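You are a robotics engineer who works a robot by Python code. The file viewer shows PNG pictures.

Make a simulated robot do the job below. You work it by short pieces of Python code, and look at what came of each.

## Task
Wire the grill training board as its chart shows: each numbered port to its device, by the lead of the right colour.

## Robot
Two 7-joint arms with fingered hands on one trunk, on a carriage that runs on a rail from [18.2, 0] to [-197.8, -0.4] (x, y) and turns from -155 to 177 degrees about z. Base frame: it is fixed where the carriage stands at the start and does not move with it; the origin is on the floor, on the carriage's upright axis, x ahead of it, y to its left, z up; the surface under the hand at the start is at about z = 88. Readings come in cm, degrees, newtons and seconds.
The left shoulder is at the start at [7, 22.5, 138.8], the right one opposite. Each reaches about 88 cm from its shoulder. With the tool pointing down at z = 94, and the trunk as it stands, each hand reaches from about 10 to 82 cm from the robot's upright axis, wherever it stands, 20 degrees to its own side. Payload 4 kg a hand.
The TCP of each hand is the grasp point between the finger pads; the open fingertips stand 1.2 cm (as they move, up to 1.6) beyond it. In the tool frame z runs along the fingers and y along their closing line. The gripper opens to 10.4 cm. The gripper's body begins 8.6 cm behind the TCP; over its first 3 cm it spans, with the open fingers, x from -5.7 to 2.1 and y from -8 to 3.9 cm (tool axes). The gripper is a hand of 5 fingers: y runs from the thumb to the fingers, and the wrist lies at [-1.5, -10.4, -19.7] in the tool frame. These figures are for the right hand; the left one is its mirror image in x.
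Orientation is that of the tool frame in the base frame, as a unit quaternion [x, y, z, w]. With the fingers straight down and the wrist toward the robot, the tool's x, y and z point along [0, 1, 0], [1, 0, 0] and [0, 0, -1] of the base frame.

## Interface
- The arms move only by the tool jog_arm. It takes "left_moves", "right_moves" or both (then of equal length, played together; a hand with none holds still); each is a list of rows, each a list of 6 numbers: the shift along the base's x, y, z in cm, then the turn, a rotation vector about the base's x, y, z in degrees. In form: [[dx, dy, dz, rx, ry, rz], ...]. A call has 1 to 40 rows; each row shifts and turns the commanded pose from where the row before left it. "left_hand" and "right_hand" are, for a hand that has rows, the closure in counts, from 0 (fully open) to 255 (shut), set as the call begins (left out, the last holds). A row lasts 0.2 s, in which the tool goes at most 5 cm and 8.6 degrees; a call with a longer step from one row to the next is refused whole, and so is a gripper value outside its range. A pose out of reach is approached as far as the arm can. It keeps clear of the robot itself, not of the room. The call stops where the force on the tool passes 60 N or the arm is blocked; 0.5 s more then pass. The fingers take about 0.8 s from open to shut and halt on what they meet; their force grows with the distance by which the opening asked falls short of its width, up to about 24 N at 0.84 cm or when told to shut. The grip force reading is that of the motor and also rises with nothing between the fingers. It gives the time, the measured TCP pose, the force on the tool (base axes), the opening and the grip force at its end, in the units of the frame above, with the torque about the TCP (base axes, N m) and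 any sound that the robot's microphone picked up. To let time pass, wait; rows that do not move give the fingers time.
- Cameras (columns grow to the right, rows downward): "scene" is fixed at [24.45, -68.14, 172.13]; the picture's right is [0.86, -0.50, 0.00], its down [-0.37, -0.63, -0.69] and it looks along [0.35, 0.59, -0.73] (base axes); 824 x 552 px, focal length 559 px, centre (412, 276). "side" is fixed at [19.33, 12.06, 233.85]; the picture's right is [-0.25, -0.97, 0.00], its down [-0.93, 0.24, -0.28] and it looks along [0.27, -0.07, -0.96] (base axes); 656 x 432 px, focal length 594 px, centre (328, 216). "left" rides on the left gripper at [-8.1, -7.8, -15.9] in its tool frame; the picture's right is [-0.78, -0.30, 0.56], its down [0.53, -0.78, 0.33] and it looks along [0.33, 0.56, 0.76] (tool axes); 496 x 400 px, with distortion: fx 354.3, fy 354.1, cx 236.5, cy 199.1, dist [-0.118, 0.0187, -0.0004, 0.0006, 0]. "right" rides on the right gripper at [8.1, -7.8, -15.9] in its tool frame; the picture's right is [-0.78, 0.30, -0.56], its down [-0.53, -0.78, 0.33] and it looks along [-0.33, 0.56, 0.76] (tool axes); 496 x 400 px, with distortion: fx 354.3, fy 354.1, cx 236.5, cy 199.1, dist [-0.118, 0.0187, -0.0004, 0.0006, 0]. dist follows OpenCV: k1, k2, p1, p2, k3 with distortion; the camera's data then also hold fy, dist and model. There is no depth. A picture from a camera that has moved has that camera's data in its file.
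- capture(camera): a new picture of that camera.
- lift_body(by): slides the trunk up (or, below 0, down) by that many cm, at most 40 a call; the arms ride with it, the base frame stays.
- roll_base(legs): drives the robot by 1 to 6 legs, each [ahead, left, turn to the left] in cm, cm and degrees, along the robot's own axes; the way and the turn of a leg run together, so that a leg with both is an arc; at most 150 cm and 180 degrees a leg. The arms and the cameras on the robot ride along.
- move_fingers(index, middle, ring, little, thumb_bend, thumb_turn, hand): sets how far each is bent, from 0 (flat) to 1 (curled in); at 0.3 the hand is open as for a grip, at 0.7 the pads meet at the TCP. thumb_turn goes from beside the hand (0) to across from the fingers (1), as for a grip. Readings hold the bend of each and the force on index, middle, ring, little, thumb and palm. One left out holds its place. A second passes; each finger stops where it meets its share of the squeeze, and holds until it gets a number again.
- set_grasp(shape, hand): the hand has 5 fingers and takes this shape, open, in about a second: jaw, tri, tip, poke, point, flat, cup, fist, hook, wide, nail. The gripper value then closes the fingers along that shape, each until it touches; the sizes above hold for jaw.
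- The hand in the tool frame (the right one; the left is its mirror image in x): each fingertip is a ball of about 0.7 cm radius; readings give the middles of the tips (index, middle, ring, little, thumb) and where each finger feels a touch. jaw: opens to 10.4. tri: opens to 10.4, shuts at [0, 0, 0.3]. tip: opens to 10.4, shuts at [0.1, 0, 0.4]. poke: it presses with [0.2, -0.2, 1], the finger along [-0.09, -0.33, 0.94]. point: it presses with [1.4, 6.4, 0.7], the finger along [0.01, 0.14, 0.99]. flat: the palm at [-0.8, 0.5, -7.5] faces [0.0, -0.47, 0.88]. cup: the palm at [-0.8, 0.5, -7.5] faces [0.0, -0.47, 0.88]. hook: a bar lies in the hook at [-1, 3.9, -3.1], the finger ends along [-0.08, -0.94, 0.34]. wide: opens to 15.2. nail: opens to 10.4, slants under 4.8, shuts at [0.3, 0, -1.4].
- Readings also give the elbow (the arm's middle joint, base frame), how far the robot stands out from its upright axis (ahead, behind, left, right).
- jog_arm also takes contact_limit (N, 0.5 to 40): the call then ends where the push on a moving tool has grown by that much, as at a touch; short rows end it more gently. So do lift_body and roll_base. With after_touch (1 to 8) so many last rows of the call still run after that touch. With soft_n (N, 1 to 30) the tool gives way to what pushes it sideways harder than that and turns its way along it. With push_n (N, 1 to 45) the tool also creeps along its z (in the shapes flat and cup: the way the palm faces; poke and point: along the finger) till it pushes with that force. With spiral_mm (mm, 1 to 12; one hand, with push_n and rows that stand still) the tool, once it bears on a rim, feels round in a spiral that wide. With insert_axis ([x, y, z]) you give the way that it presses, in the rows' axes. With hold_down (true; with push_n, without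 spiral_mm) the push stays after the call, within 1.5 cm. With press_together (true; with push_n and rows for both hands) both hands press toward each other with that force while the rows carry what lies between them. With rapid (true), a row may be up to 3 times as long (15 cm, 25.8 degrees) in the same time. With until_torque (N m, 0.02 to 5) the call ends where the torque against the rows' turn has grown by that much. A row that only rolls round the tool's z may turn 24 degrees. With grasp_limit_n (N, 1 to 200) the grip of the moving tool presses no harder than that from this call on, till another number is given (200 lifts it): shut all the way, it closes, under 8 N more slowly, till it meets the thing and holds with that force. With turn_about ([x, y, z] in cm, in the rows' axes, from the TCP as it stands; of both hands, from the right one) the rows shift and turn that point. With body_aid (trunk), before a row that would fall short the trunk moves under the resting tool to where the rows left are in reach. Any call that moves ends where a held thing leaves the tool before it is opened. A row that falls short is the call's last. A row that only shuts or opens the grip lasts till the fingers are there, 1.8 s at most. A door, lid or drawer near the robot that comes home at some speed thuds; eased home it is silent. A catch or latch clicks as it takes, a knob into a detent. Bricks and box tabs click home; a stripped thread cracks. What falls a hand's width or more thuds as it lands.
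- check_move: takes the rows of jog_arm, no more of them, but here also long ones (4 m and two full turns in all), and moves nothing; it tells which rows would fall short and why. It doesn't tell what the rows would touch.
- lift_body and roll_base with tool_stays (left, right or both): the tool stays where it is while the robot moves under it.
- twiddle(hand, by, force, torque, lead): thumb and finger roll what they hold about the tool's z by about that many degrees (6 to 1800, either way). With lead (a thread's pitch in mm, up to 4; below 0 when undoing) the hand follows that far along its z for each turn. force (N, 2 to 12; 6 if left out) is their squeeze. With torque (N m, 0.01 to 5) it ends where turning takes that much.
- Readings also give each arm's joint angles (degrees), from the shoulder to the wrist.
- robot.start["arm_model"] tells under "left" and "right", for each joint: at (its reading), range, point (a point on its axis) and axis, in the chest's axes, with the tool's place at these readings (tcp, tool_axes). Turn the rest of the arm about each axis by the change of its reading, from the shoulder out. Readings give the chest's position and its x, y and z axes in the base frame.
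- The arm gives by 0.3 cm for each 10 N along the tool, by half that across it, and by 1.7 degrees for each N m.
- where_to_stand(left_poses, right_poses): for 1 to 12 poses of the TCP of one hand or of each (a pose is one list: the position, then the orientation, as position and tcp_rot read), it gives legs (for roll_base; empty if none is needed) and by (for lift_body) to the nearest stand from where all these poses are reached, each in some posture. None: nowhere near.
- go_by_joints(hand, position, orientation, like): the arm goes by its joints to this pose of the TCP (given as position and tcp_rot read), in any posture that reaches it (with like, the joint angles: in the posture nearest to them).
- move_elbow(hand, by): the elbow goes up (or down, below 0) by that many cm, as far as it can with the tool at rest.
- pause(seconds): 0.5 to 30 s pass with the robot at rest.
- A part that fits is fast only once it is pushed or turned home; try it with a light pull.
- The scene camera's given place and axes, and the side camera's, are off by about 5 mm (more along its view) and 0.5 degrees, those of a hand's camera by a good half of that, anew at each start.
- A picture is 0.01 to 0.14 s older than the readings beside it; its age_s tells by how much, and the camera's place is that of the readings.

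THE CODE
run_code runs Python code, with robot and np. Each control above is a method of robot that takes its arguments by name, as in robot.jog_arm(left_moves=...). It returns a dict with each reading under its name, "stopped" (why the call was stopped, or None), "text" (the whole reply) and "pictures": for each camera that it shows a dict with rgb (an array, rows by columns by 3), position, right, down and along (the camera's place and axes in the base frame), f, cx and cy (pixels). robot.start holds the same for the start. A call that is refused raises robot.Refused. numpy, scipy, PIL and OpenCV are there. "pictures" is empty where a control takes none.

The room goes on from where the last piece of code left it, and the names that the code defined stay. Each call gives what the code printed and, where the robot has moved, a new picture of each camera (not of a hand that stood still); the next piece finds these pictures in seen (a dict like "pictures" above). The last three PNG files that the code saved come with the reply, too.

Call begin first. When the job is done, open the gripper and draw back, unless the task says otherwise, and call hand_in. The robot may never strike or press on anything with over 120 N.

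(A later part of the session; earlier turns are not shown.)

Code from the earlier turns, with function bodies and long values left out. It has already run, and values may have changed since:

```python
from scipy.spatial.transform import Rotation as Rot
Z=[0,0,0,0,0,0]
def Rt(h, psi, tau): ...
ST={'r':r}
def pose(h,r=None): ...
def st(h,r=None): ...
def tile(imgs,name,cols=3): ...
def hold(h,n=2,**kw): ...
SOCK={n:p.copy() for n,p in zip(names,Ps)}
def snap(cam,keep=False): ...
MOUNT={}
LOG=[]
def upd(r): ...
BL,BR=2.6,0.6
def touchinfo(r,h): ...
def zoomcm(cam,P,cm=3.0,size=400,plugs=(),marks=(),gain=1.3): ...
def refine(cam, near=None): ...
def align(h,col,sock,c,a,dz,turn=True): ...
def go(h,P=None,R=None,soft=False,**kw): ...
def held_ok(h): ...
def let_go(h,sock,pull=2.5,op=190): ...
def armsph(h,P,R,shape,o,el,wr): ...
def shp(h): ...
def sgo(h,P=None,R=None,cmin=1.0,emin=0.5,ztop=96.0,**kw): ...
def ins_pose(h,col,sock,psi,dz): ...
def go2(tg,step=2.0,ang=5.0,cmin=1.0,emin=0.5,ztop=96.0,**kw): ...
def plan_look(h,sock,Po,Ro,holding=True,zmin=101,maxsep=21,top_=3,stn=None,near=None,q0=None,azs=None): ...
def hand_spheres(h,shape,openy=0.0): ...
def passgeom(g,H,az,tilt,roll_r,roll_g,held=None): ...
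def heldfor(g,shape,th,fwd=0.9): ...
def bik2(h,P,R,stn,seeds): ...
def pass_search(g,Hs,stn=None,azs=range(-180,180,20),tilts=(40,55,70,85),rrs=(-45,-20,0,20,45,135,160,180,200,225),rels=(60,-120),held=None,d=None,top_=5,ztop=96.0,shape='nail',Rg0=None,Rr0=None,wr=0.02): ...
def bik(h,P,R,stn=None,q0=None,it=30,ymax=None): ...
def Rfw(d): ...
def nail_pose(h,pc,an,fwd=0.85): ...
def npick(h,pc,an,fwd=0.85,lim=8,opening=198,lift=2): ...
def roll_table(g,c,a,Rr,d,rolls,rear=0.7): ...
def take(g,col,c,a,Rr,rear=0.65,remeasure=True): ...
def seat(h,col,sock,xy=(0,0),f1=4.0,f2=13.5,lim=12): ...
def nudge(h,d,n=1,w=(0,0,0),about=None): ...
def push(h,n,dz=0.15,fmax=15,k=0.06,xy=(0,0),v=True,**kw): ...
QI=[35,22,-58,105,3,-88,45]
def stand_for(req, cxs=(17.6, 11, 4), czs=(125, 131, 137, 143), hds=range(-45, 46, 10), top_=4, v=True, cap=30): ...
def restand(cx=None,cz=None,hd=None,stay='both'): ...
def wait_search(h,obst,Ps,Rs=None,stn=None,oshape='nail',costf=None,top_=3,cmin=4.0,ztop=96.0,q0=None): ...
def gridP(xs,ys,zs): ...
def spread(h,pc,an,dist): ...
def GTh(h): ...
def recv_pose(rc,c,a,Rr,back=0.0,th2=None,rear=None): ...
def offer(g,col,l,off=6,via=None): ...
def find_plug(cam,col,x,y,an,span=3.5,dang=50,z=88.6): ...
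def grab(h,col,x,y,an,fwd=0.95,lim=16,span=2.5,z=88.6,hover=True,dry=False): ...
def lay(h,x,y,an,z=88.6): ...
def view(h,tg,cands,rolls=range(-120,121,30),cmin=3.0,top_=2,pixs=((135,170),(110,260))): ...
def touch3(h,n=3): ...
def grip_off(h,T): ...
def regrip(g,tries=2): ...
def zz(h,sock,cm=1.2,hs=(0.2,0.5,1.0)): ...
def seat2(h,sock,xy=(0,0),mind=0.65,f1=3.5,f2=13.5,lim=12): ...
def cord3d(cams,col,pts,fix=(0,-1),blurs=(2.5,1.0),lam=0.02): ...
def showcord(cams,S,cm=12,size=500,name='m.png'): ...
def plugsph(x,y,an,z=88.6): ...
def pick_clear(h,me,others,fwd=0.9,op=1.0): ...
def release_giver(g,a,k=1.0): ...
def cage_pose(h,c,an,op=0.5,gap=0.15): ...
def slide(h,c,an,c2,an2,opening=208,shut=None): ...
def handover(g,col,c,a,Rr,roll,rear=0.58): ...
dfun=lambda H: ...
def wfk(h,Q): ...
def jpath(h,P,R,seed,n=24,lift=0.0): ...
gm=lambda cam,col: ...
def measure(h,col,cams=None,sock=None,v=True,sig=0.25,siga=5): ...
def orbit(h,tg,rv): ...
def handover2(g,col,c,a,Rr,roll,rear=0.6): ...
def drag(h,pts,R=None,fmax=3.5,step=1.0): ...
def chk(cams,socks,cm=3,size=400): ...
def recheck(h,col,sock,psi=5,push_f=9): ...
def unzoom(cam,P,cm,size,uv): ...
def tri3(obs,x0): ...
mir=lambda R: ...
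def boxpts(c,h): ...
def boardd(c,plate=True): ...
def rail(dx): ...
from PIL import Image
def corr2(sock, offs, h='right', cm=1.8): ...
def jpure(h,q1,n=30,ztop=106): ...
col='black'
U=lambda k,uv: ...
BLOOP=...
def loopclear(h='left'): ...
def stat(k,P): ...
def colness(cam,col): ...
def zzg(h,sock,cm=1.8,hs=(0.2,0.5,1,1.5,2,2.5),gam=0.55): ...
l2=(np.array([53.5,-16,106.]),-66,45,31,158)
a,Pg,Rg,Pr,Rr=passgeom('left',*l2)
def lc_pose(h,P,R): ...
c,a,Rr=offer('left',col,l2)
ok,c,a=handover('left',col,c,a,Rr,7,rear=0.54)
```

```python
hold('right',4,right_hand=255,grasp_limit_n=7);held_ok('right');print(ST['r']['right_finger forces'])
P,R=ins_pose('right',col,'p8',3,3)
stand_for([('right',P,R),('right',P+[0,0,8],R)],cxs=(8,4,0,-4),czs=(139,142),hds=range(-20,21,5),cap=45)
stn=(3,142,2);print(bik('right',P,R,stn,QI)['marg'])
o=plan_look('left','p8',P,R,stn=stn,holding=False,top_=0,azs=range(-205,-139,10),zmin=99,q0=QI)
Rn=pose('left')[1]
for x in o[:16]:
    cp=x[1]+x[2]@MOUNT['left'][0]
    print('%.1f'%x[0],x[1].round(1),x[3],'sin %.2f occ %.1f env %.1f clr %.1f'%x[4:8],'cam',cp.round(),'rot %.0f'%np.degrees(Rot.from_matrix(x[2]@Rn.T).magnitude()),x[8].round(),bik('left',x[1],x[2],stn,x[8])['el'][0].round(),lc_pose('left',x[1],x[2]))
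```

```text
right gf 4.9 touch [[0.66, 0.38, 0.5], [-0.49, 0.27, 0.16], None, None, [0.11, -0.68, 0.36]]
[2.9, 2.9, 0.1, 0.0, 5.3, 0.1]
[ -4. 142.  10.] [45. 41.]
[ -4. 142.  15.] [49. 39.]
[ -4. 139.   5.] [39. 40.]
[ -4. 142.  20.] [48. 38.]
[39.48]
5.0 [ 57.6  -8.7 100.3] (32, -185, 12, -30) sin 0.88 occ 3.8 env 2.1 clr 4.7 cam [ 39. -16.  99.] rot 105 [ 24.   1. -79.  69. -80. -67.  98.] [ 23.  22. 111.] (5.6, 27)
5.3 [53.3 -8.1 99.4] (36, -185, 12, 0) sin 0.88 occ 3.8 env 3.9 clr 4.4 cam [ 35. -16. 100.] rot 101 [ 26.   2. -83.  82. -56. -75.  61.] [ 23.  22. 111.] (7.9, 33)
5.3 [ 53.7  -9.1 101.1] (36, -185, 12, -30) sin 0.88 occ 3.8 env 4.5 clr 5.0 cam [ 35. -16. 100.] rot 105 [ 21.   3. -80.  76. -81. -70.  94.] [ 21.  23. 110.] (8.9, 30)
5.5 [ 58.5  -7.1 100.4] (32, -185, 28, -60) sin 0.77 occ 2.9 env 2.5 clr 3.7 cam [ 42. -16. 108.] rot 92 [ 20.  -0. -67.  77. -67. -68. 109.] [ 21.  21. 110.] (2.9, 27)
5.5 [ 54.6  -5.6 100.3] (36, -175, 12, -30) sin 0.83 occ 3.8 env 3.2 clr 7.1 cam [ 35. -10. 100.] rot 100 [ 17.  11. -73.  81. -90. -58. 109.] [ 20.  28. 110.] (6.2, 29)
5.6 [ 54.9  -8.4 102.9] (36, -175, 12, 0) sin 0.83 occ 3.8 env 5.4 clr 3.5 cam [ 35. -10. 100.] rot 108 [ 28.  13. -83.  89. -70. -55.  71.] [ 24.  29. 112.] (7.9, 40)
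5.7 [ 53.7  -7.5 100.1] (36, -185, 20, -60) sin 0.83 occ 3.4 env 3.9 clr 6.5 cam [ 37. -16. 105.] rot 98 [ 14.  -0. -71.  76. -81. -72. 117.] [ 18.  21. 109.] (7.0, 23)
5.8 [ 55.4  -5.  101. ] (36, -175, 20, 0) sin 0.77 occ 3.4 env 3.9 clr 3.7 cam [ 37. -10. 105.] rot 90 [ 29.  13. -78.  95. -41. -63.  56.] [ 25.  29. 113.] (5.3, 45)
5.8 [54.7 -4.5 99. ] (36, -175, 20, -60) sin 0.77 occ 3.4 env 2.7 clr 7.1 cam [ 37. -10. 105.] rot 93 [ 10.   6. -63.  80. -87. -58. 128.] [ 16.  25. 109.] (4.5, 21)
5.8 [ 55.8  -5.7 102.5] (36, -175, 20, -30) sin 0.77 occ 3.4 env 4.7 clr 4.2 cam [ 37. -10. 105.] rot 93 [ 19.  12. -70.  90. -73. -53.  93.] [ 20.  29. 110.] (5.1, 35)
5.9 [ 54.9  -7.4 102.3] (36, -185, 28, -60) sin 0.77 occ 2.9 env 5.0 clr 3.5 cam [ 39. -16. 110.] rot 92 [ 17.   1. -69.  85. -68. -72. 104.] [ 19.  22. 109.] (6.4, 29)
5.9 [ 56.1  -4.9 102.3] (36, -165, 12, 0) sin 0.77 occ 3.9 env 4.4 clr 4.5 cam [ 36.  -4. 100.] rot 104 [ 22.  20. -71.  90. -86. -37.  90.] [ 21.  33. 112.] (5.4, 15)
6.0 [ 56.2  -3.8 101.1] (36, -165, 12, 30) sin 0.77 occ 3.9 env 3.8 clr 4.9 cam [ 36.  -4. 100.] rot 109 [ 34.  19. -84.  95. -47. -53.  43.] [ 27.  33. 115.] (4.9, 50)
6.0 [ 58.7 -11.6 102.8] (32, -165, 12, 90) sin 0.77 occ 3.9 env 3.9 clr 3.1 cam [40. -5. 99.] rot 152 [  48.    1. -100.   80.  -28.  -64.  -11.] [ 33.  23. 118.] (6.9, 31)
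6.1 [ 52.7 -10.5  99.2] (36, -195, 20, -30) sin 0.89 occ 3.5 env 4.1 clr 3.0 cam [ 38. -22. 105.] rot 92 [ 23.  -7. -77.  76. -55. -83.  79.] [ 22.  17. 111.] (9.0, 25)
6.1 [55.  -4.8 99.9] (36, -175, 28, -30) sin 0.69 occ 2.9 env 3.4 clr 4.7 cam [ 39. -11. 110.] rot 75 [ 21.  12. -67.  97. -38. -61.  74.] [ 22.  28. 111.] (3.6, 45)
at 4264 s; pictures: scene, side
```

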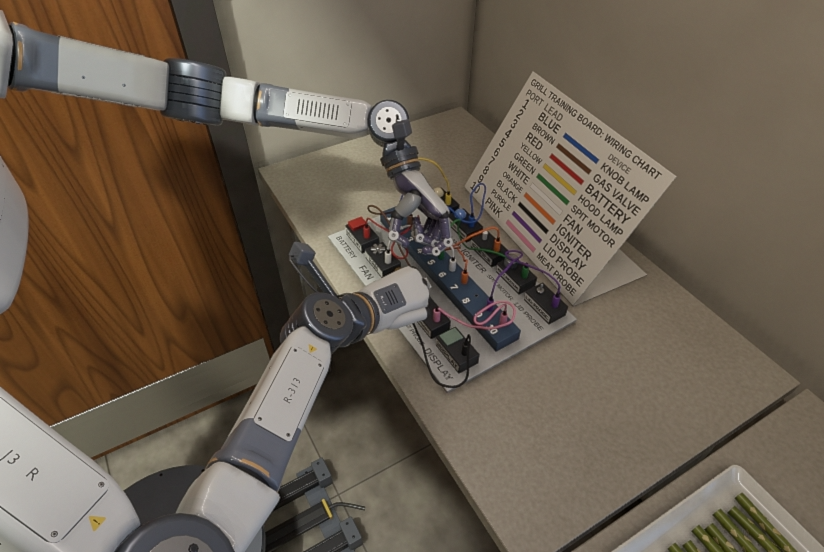

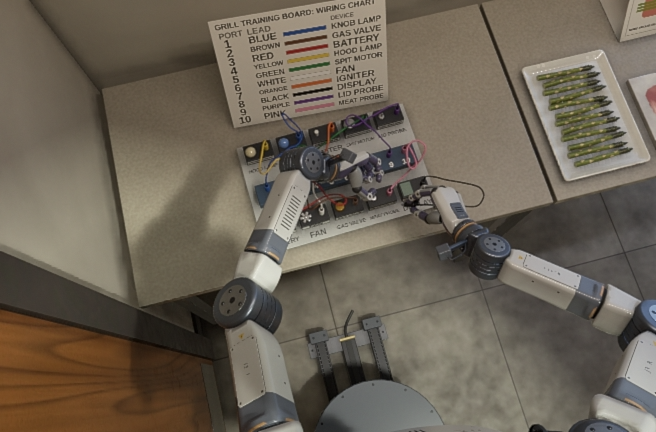

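```python
Lk=o[9]
def lc_path(h,P,R,n=8):
    p0,R0=pose(h);w=Rot.from_matrix(R@R0.T).as_rotvec();return [lc_pose(h,p0+(np.array(P)-p0)*t,Rot.from_rotvec(w*t).as_matrix()@R0)[0] for t in np.linspace(0,1,n)]
T1=(np.array([53,-4,114.]),Rt('left',0,25));print(lc_path('left',*T1))
go2({'left':T1,'right':([55,-22,110],None)},step=1.5,ang=4);print(loopclear())
restand(cx=0,cz=142,hd=0)
T2=(np.array([48,-3,109.]),Lk[2]);l_=lc_path('left',*T2);print(l_)
assert min(l_)>2
go2({'left':T2,'right':([60,-22,111],None)},step=1.5,ang=4);print(loopclear())
restand(cx=2,cz=142,hd=3)
go2({'left':([50,-5,105],Lk[2]),'right':(P+[-3,-1,9],R)},step=1.5,ang=4)
go2({'left':(Lk[1]+[-1,0,0.2],Lk[2]),'right':(P+[-1.0,0,6],R)},step=1.5,ang=4);print(loopclear())
held_ok('right')
c,a,tip,ims=measure('right',col,['right','left'],'p8');tile(ims,'m.png')
for n in ('left','right'):
    Image.fromarray(snap(n)['rgb']).resize((992,800)).save(n+'.png')
```

```text
[4.5, 4.4, 4.7, 5.4, 6.1, 7.1, 8.5, 9.9]
path: hands 6.8 (end 14.5) | left marg 34 ely 36 env [16.5  8.5 27.8  9.4] | right marg 41 ely -48 env [16.9  9.6 37.5 66.2]
left p [ 53.14  -4.   114.11] z [ 0.   -0.43 -0.9 ] y [ 1. -0.  0.] F [0.7, -0.3, 0.4] w 2.3 gf 0.1 q [60.2, 37.3, -72.8, 109.7, 34.2, -66.3, 90.0] elb [33.1, 36.31, 128.78] stop: None
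right p [ 55.02 -22.04 109.84] z [ 0.39  0.48 -0.78] y [ 0.92 -0.19  0.34] F [-0.9, 0.4, -0.8] w 0.29 gf 4.8 q [50.9, 50.8, -75.8, 102.5, 6.2, -27.7, 99.1] elb [13.66, -50.78, 128.18] stop: None
9.9
stand [ -0.2 142.1   0.1] elbows [34.31, 36.67, 127.52] [15.9, -53.27, 130.01]
[9.8, 10.0, 10.2, 10.5, 10.9, 11.5, 12.1, 12.8]
path: hands 11.7 (end 17.0) | left marg 26 ely 37 env [20.7 15.9 40.2  9. ] | right marg 27 ely -51 env [20.6 12.9 33.6 71.6]
left p [ 47.86  -3.05 108.89] z [ 0.8  -0.13 -0.59] y [ 0.57 -0.17  0.81] F [-0.6, 0.5, 0.2] w 2.28 gf 0.2 q [47.4, 22.5, -105.3, 110.7, -50.6, -87.1, 97.8] elb [29.94, 33.58, 119.73] stop: None
right p [ 59.98 -22.01 110.91] z [ 0.39  0.48 -0.78] y [ 0.92 -0.19  0.34] F [1.4, -0.4, -0.6] w 0.29 gf 4.5 q [42.3, 61.7, -66.8, 108.3, 3.6, -29.1, 103.3] elb [19.35, -51.56, 129.83] stop: None
12.9
stand [  2.  142.    3.2] elbows [30.48, 33.88, 119.33] [20.5, -52.29, 130.7]
path: hands 10.1 (end 11.1) | left marg 29 ely 34 env [14.4 11.7 41.7 11.6] | right marg 29 ely -36 env [17.9  9.9 24.8 55.5]
left p [ 50.07  -4.79 105.01] z [ 0.8  -0.13 -0.59] y [ 0.57 -0.17  0.81] F [-0.2, -0.2, 0.4] w 2.28 gf 0.0 q [44.7, 15.9, -106.6, 100.6, -52.7, -83.7, 101.5] elb [30.36, 31.69, 117.99] stop: None
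right p [ 67.55 -14.05 107.22] z [ 0.02 -0.31 -0.95] y [1.   0.05 0.  ] F [1.0, -0.3, -0.3] w 0.25 gf 5.0 q [67.6, 30.9, -83.9, 87.1, 30.2, -78.0, 57.5] elb [38.9, -36.54, 130.75] stop: None
path: hands 9.4 (end 9.4) | left marg 33 ely 32 env [11.6  6.7 36.4 13.7] | right marg 37 ely -34 env [14.9  6.9 21.5 54.5]
left p [ 54.74  -5.85 102.73] z [ 0.79 -0.14 -0.59] y [ 0.57 -0.16  0.8 ] F [0.8, 0.2, 0.0] w 2.28 gf 0.1 q [45.9, 12.6, -104.9, 89.6, -51.4, -77.3, 107.4] elb [31.18, 29.35, 118.15] stop: None
right p [ 69.39 -13.11 104.12] z [ 0.01 -0.31 -0.95] y [ 1.    0.06 -0.01] F [-0.3, 0.0, -0.7] w 0.25 gf 4.9 q [65.8, 26.7, -84.2, 78.4, 29.3, -72.8, 55.9] elb [39.52, -34.14, 129.23] stop: None
6.1
right gf 5.4 touch [[0.61, 0.39, 0.46], [-0.34, 0.17, 0.29], None, None, [0.07, -0.71, 0.4]]
meas tip [ 69.35 -13.36 100.92] axis [ 0.06 -0.08 -0.99] ('off', array([-1.1 ,  0.07,  8.92])) [[9.1, 8.6, 1.6], [8.0, 6.5, 0.1]] nref [1, 0] tool [ 0.28 -0.2   0.91] [0.22 0.06 0.97] pinch [ 0.1  -0.12  0.26] gf 4.7
at 4285 s; pictures: scene, right, left, side, m.png, left.png, right.png
```

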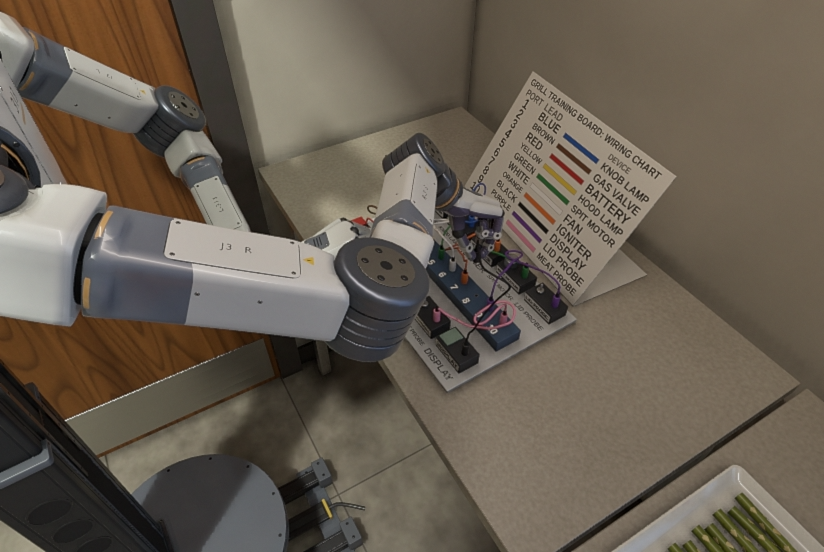

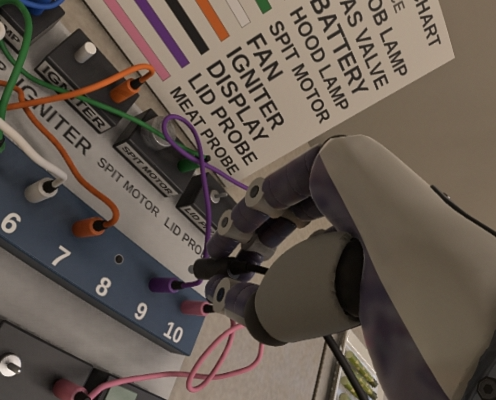

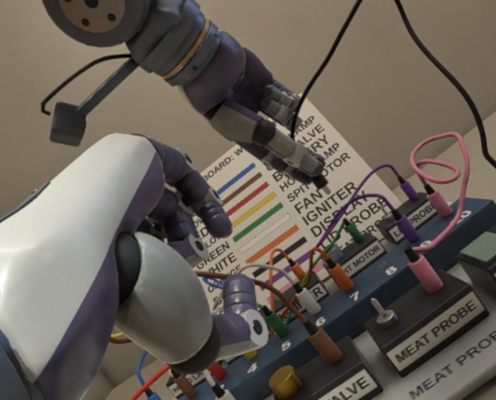

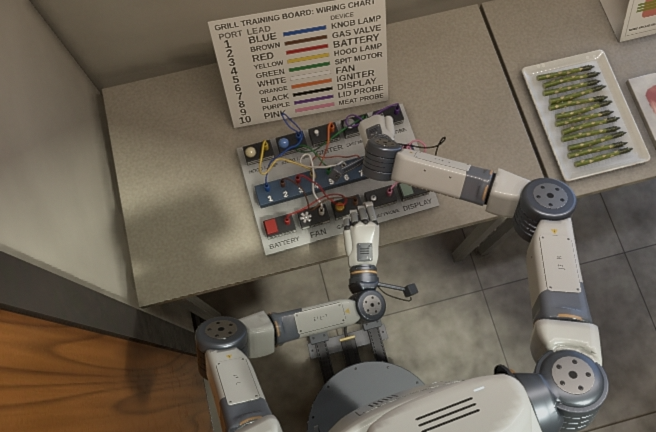

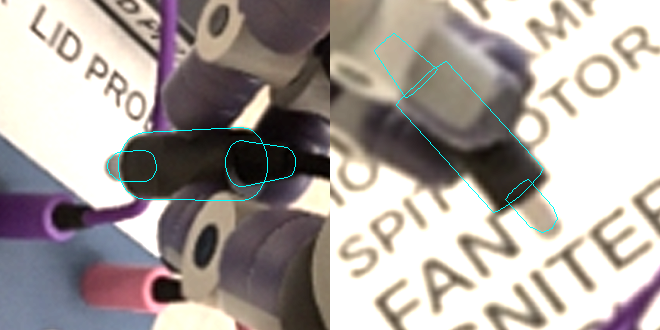

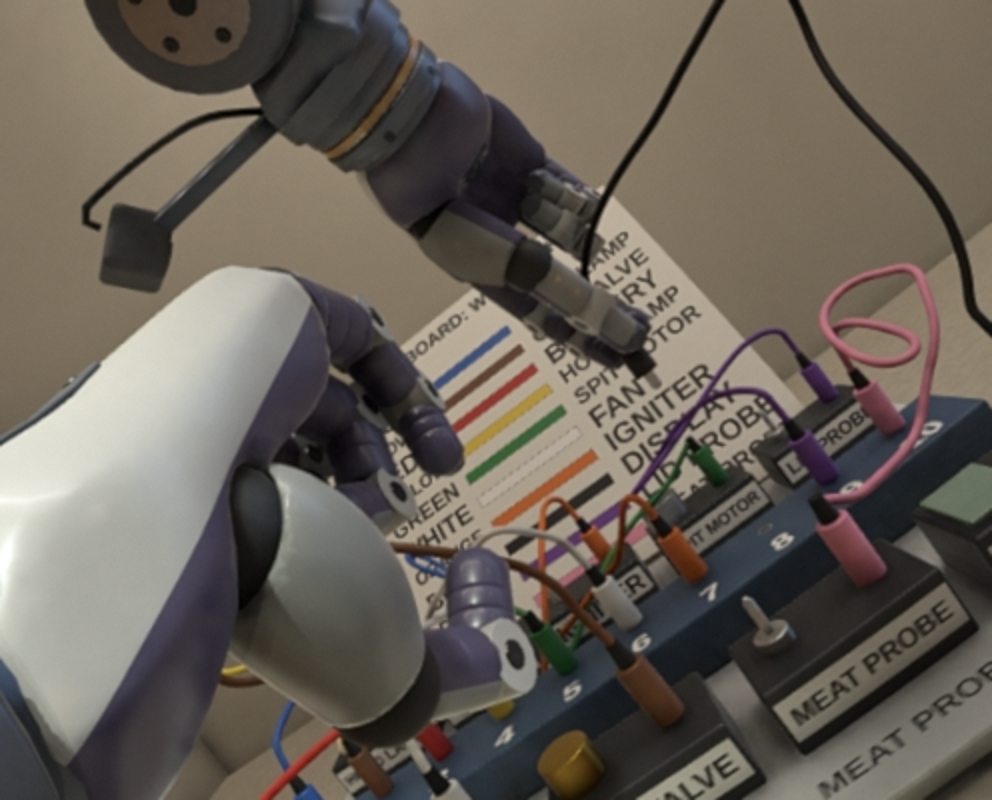

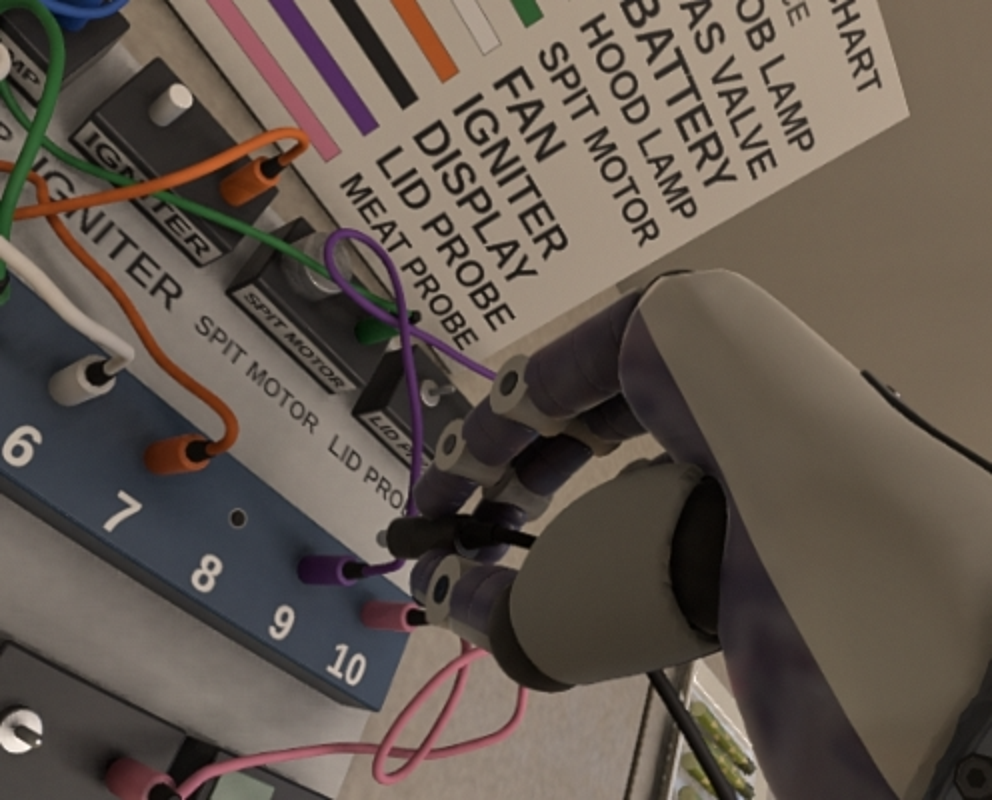

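```python
p,Rn=pose('right')
go('right',p+[0.3,0.0,-4.0],Rn,step=0.8,contact_limit=3,v=False)
c,a,tip,ims0=measure('right',col,['right','left'],'p8',sig=0.2,siga=4)
align('right',col,'p8',c,a,3.2)
c,a,tip,ims1=measure('right',col,['right','left'],'p8',sig=0.15,siga=3)
align('right',col,'p8',c,a,1.4)
c,a,tip,ims=measure('right',col,['right','left'],'p8',sig=0.12,siga=2.5)
print(touchinfo(hold('right',2),'right'))
tile(ims1+ims+zzg('right','p8',2.5),'m.png',2)
```

```text
meas tip [ 69.63 -13.49  96.9 ] axis [ 0.05 -0.08 -1.  ] ('off', array([-0.82, -0.06,  4.9 ])) [[11.4, 6.5, 1.6], [7.3, 5.3, -0.1]] nref [1, 0] tool [ 0.26 -0.14  1.09] [0.22 0.05 0.97] pinch [ 0.12 -0.13  0.31] gf 5.2
meas tip [ 70.51 -13.37  95.27] axis [-0.01  0.01 -1.  ] ('off', array([0.06, 0.05, 3.27])) [[15.6, 6.0, 1.4], [1.7, 5.5, -0.0]] nref [1, 0] tool [ 0.22 -0.12  0.99] [0.23 0.04 0.97] pinch [ 0.09 -0.14  0.25] gf 5.1
meas tip [ 70.55 -13.51  93.19] axis [-0.01 -0.01 -1.  ] ('off', array([ 0.1 , -0.09,  1.19])) [[13.0, 6.7, 1.4], [2.2, 4.4, -0.1]] nref [1, 0] tool [0.2  0.01 1.11] [0.23 0.03 0.97] pinch [ 0.13 -0.1   0.31] gf 5.2
{'right_mean force': [0.14, 0.06, 0.37], 'right_finger forces': [3.1, 3.6, 0.0, 0.1, 4.7, 0.1], 'right_touch': [[0.6, 0.38, 0.49], [-0.4, 0.2, 0.32], None, None, [0.05, -0.65, 0.17]]}
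at 4293 s; pictures: scene, right, side, m.png
```

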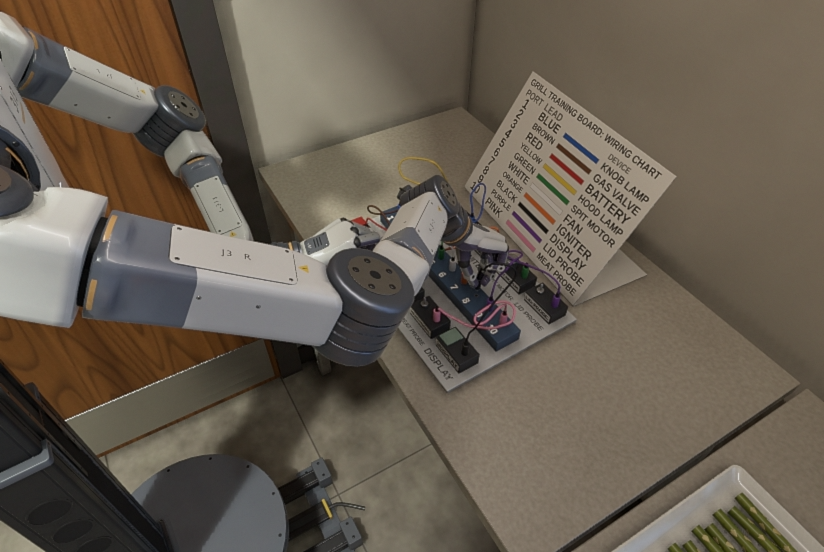

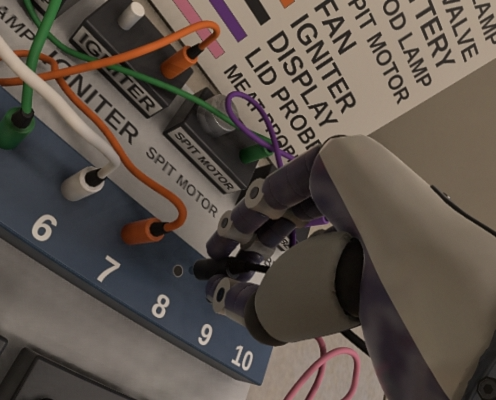

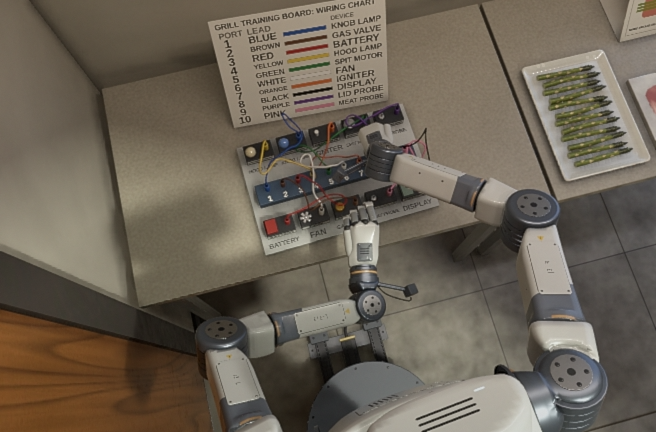

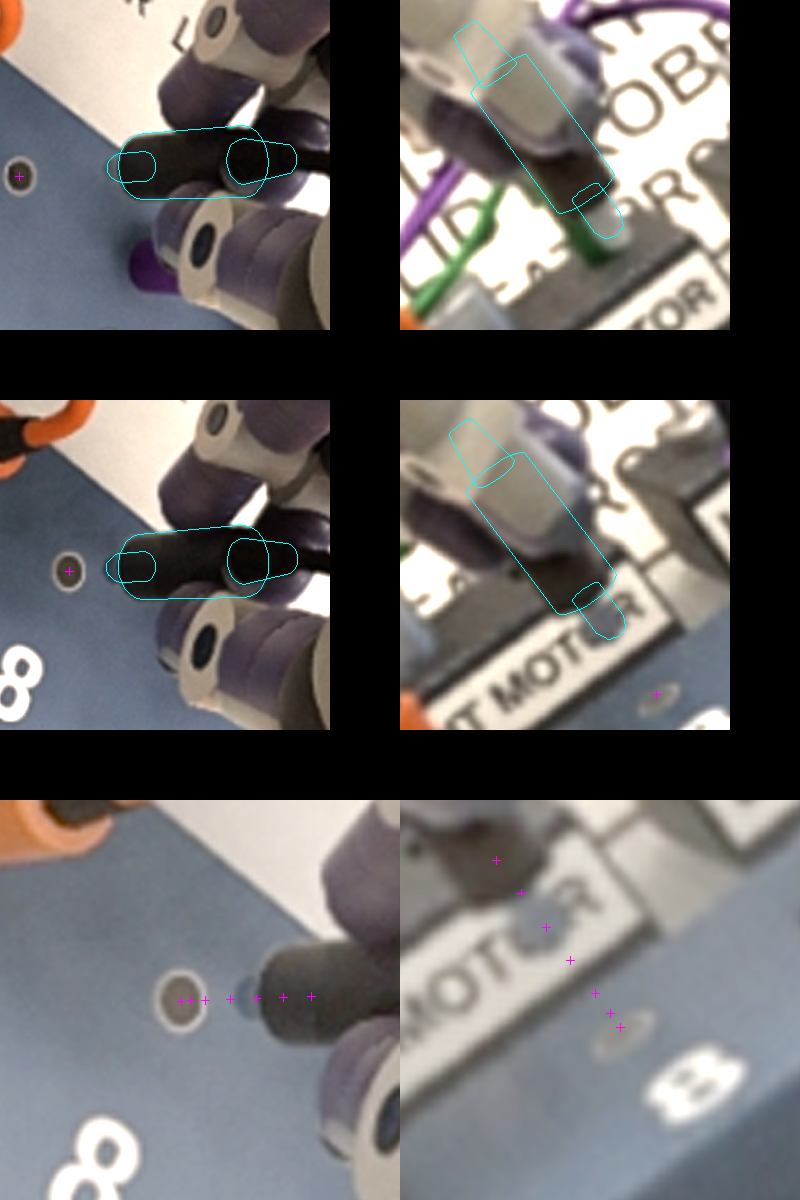

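```python
upd(robot.jog_arm(right_moves=[[0,0,-0.45,0,0,0]]*2+[Z]*3));st('right')
tile(zzg('right','p8',1.5),'m.png',2)
```

```text
right p [ 70.77 -13.36  95.63] z [-0.02 -0.23 -0.97] y [ 1.    0.06 -0.04] F [-1.3, 0.3, -0.1] w 0.2 gf 4.6 q [59.9, 22.2, -84.6, 63.6, 29.1, -58.9, 55.0] elb [38.73, -31.82, 126.01] stop: None
at 4295 s; pictures: scene, right, side, m.png
```

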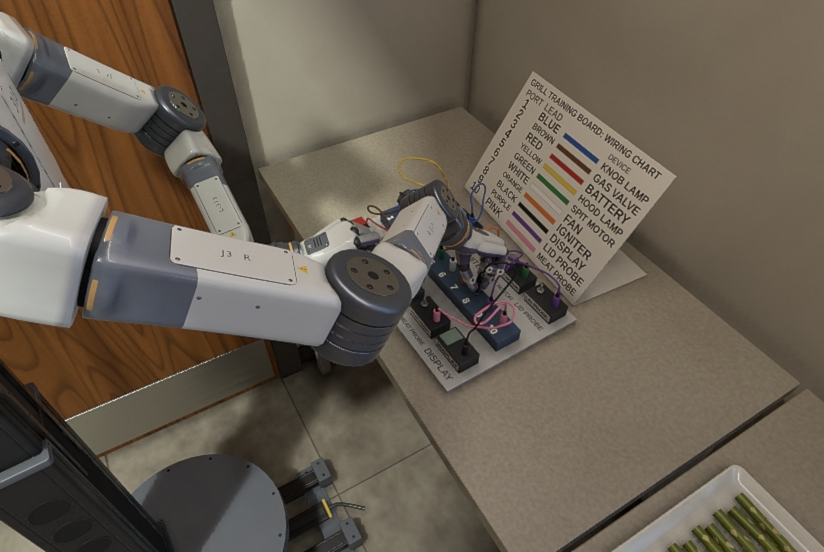

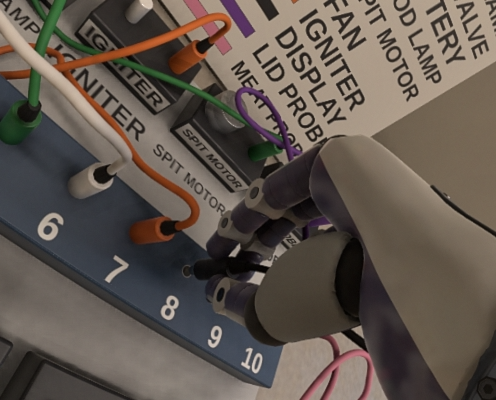

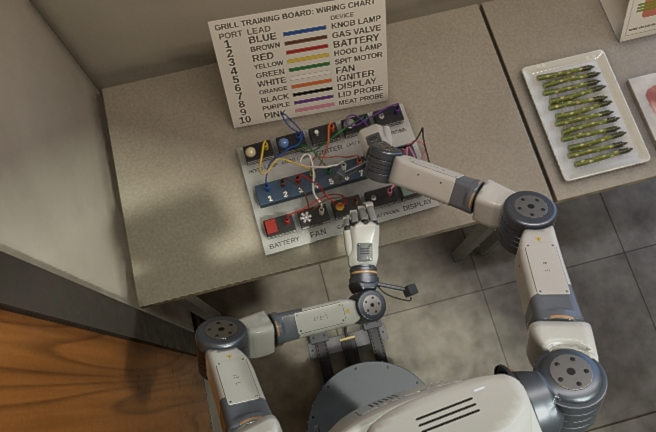

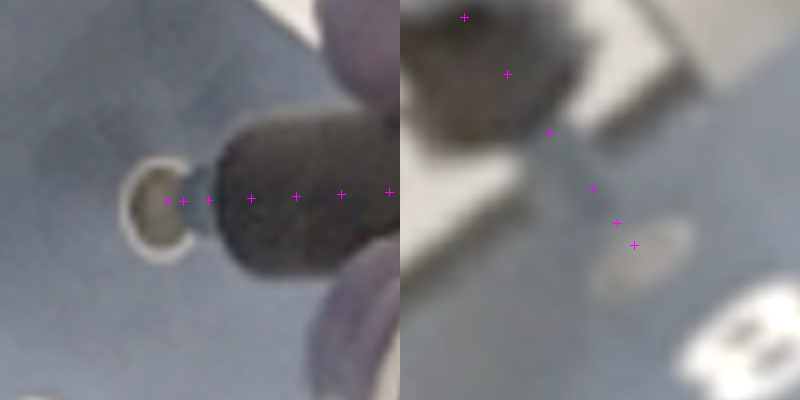

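```python
d=corr2('p8',{'right':(0,7),'left':(9,-7)},cm=1.5);print(d)
s=seat2('right','p8',xy=d,mind=0.55,f2=14.5)
tile(zzg('right','p8',2.5,(0.5,1,2,3)),'m.png',2)
```

```text
[-0.01 -0.08]
entered 0.58 {'right_mean force': [-0.05, 0.02, 3.66], 'right_finger forces': [5.5, 6.2, 0.0, 0.0, 7.5, 0.1], 'right_touch': [[0.59, 0.38, 0.54], [-0.46, 0.07, 0.28], None, None, [0.16, -0.72, 0.34]]}
0 [ 70.62 -13.39  94.89] F [-0.09  0.45  4.84] ff [8.1, 8.9, 12.8] ty [0.48, 0.07, -0.67]
1 [ 70.79 -13.51  94.84] F [0.01 0.04 6.1 ] ff [8.2, 9.0, 13.1] ty [0.34, 0.15, -0.69]
2 [ 70.79 -13.51  94.79] F [ 0.12 -0.25  7.39] ff [8.2, 9.1, 13.3] ty [0.33, 0.11, -0.68]
3 [ 70.69 -13.4   94.77] F [ 0.14 -0.32  8.64] ff [8.3, 9.2, 13.7] ty [0.45, 0.15, -0.73]
4 [ 70.68 -13.43  94.72] F [0.29 0.15 9.87] ff [8.6, 9.4, 14.0] ty [0.32, 0.1, -0.65]
5 [ 70.71 -13.4   94.66] F [-0.01 -0.07 11.2 ] ff [8.6, 9.6, 14.3] ty [0.37, -0.02, -0.7]
  >> heard: snap
6 [ 70.65 -13.34  94.42] F [0.18 0.3  9.87] ff [8.5, 9.5, 13.8] ty [0.42, 0.06, -0.7]
snap travel 1.21
at 4307 s; pictures: scene, right, side, m.png
```

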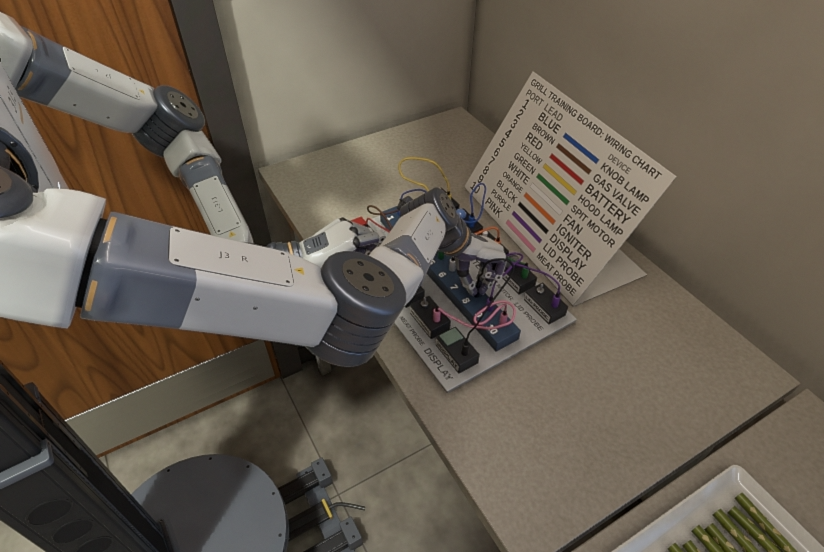

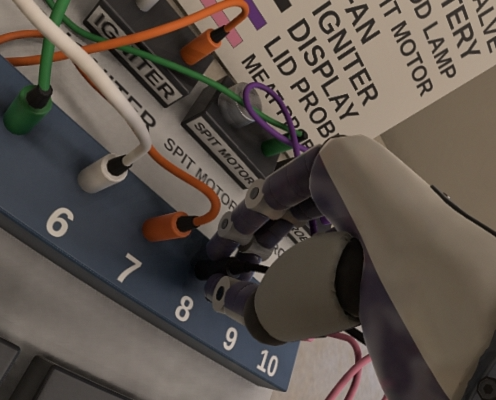

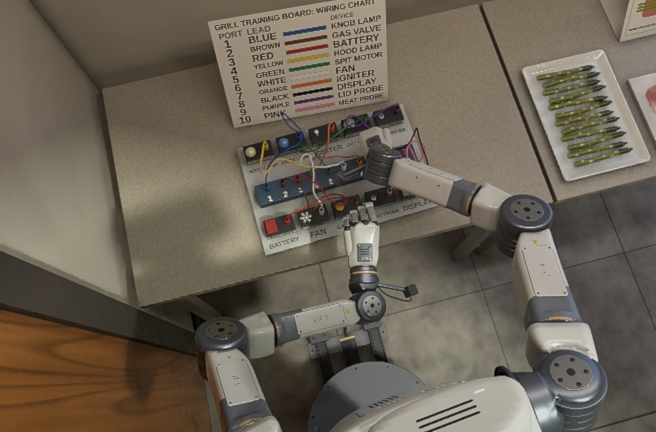

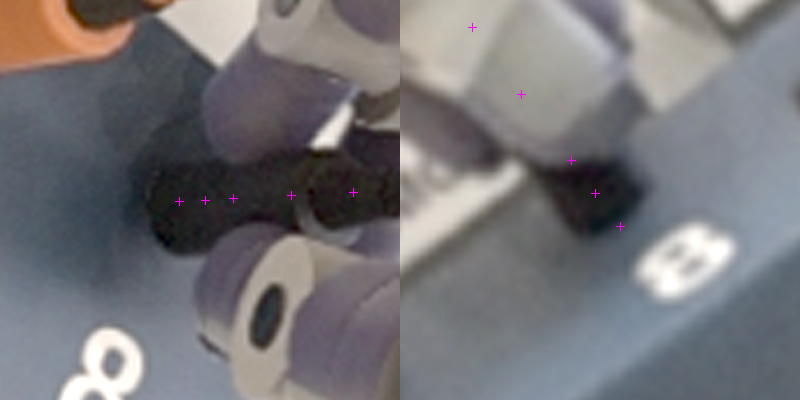

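```python
print(let_go('right','p8',op=196))
for n in ('left','right'):
    Image.fromarray(snap(n)['rgb']).resize((992,800)).save(n+'.png')
```

```text
pull [-0.81, 0.79, -1.86] rose 0.40 gf 12.5
False
at 4314 s; pictures: scene, right, side, left.png, right.png
```

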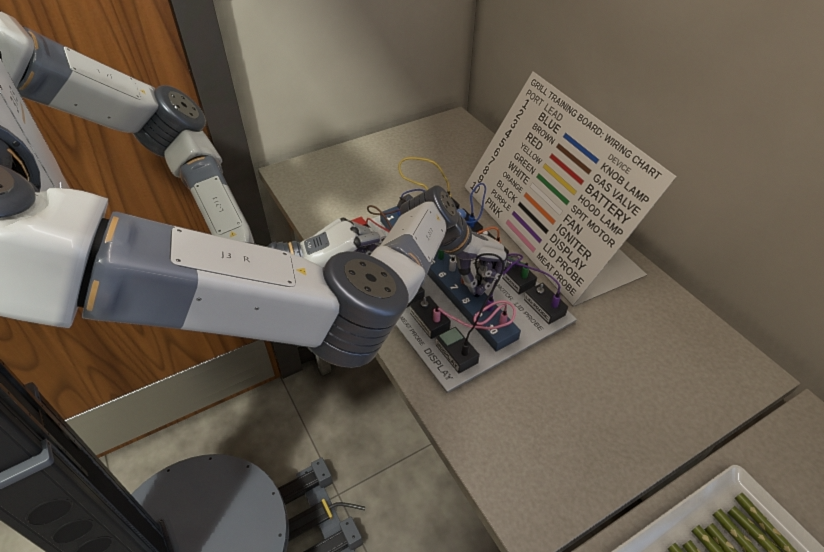

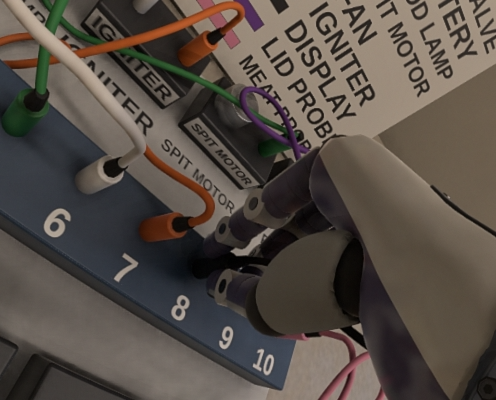

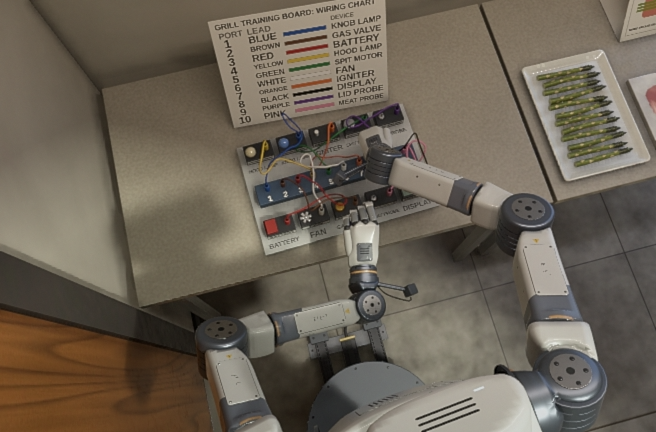

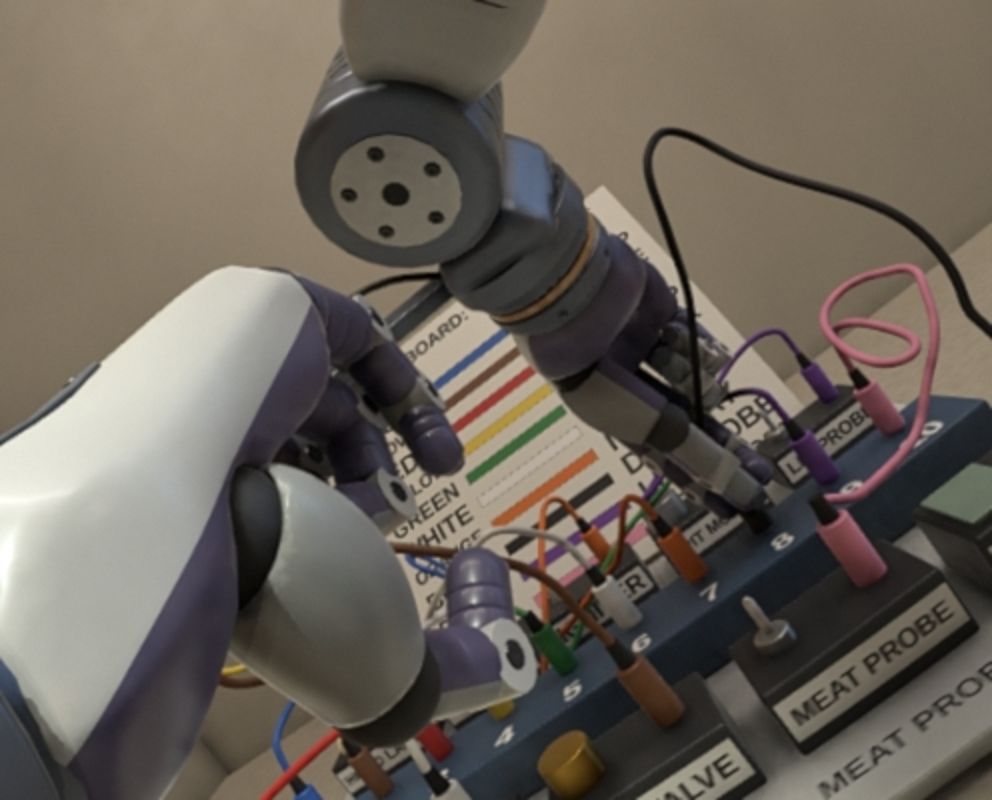

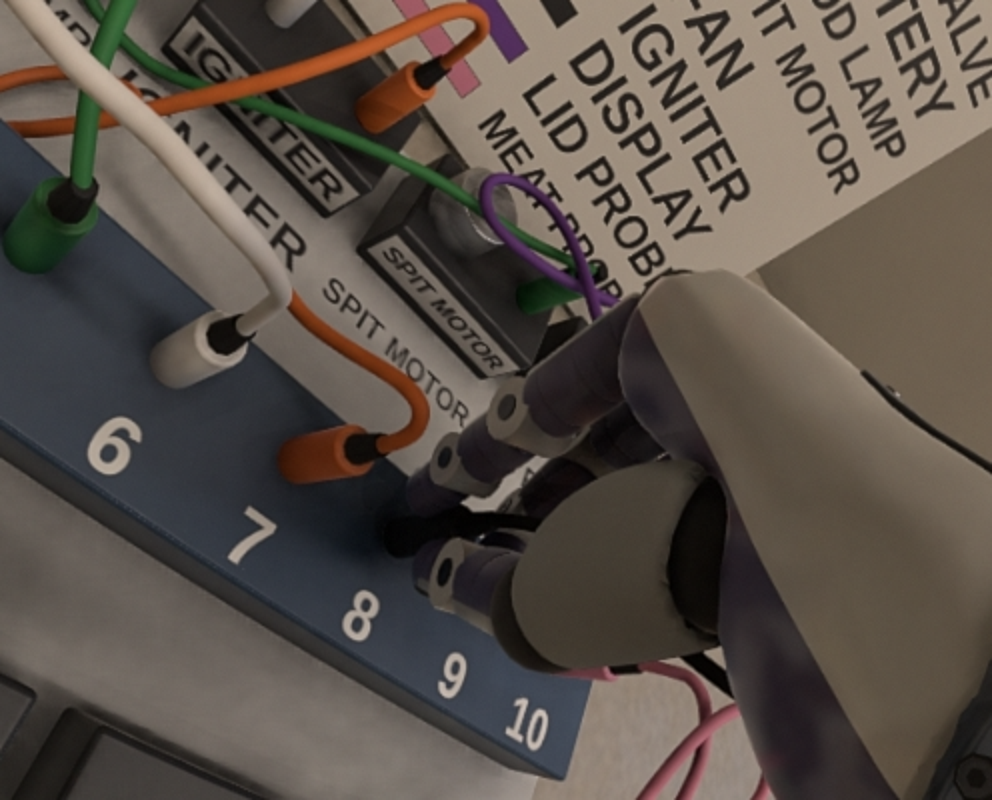

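```python
r=hold('right',2);print(touchinfo(r,'right'),r['right_bend']);st('right');print(LOG[-4:])
ims=zzg('right','p8',2.5,(0.5,1,2,3))
k=refine(snap('left'));k=dict(k);k['rgb']=(255*(k['rgb']/255.)**0.55).astype(np.uint8)
for s_ in('p8','p7'):
    cc=SOCK[s_]+[0,0,BL/2];ims.append(zoomcm(k,cc,2.5,400,[(cc,np.array([0,0,-1.]),False)],gain=1.3))
tile(ims,'m.png',2)
```

```text
{'right_mean force': [-0.72, 1.09, -2.14], 'right_finger forces': [8.5, 0.0, 0.0, 0.0, 11.4, 0.0], 'right_touch': [[0.83, 0.56, 0.59], None, None, None, [0.02, -0.53, 0.22]]} [0.63, 0.74, 1.0, 1.0, 0.7, 1.0]
right p [ 70.65 -13.42  94.79] z [-0.02 -0.24 -0.97] y [ 1.    0.06 -0.04] F [-0.3, 1.1, -2.1] w 0.0 gf 12.0 q [58.8, 21.6, -84.3, 62.0, 28.3, -57.7, 55.0] elb [38.45, -31.43, 125.55] stop: None
[(3936.9, 'left hand out of reach, approached as far as the arm can: row 1'), (4020.9, "stopped in row 4 (right hand): the force on the tool changed by as much as was asked; the commanded pose now lies on the row's line, as far along as the tool got"), (4214.6, 'heard: snap'), (4307.4, 'heard: snap')]
at 4314 s; pictures: scene, side, m.png
```

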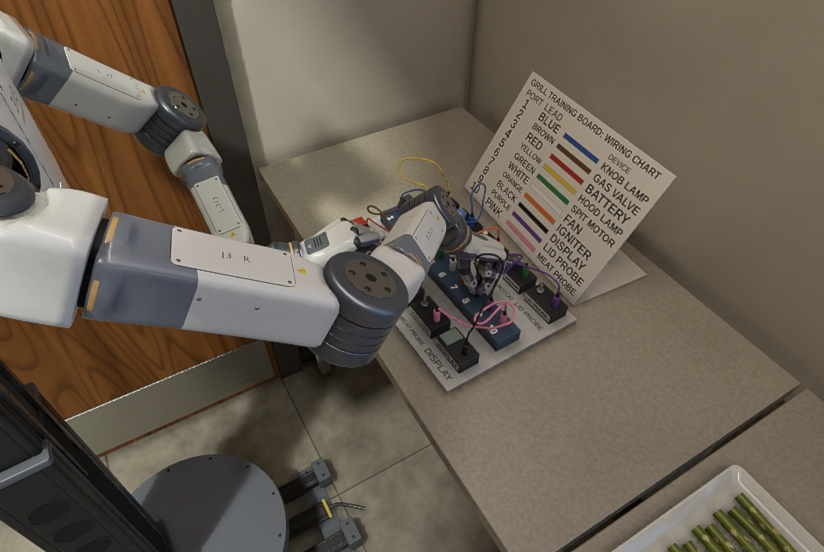

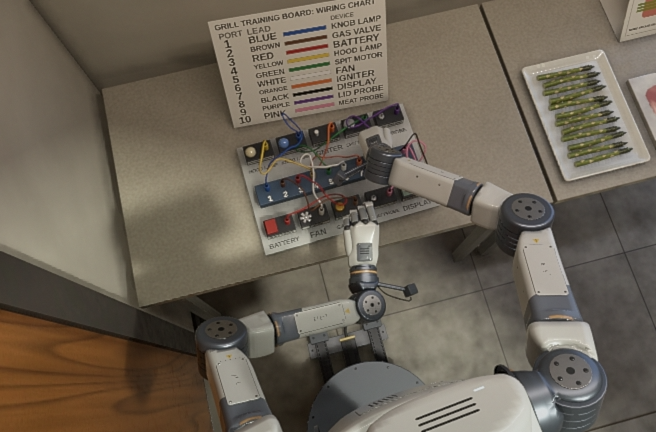

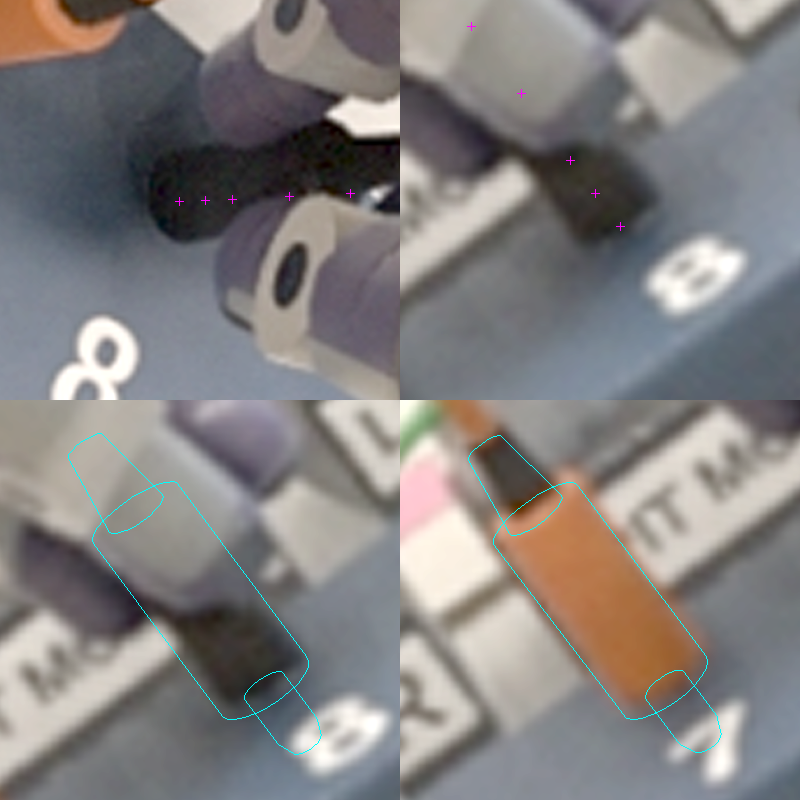

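```python
upd(robot.jog_arm(right_moves=[[0,0,-0.2,0,0,0],Z,Z]))
r=hold('right',5,right_hand=198);print(r['right_grip_width'],touchinfo(r,'right'))
ims=zzg('right','p8',2.5,(0.5,1,2,3))
p,Rn=pose('right');print('socket in tool',Rn.T@(SOCK['p8']+[0,0,BL/2]-p))
tile(ims,'m.png',2)
```

```text
2.53 {'right_mean force': [-0.42, 0.28, 0.72], 'right_finger forces': [0.0, 0.0, 0.0, 0.0, 0.1, 0.1]}
socket in tool [ 0.34 -0.19  1.2 ]
at 4317 s; pictures: scene, right, side, m.png
```

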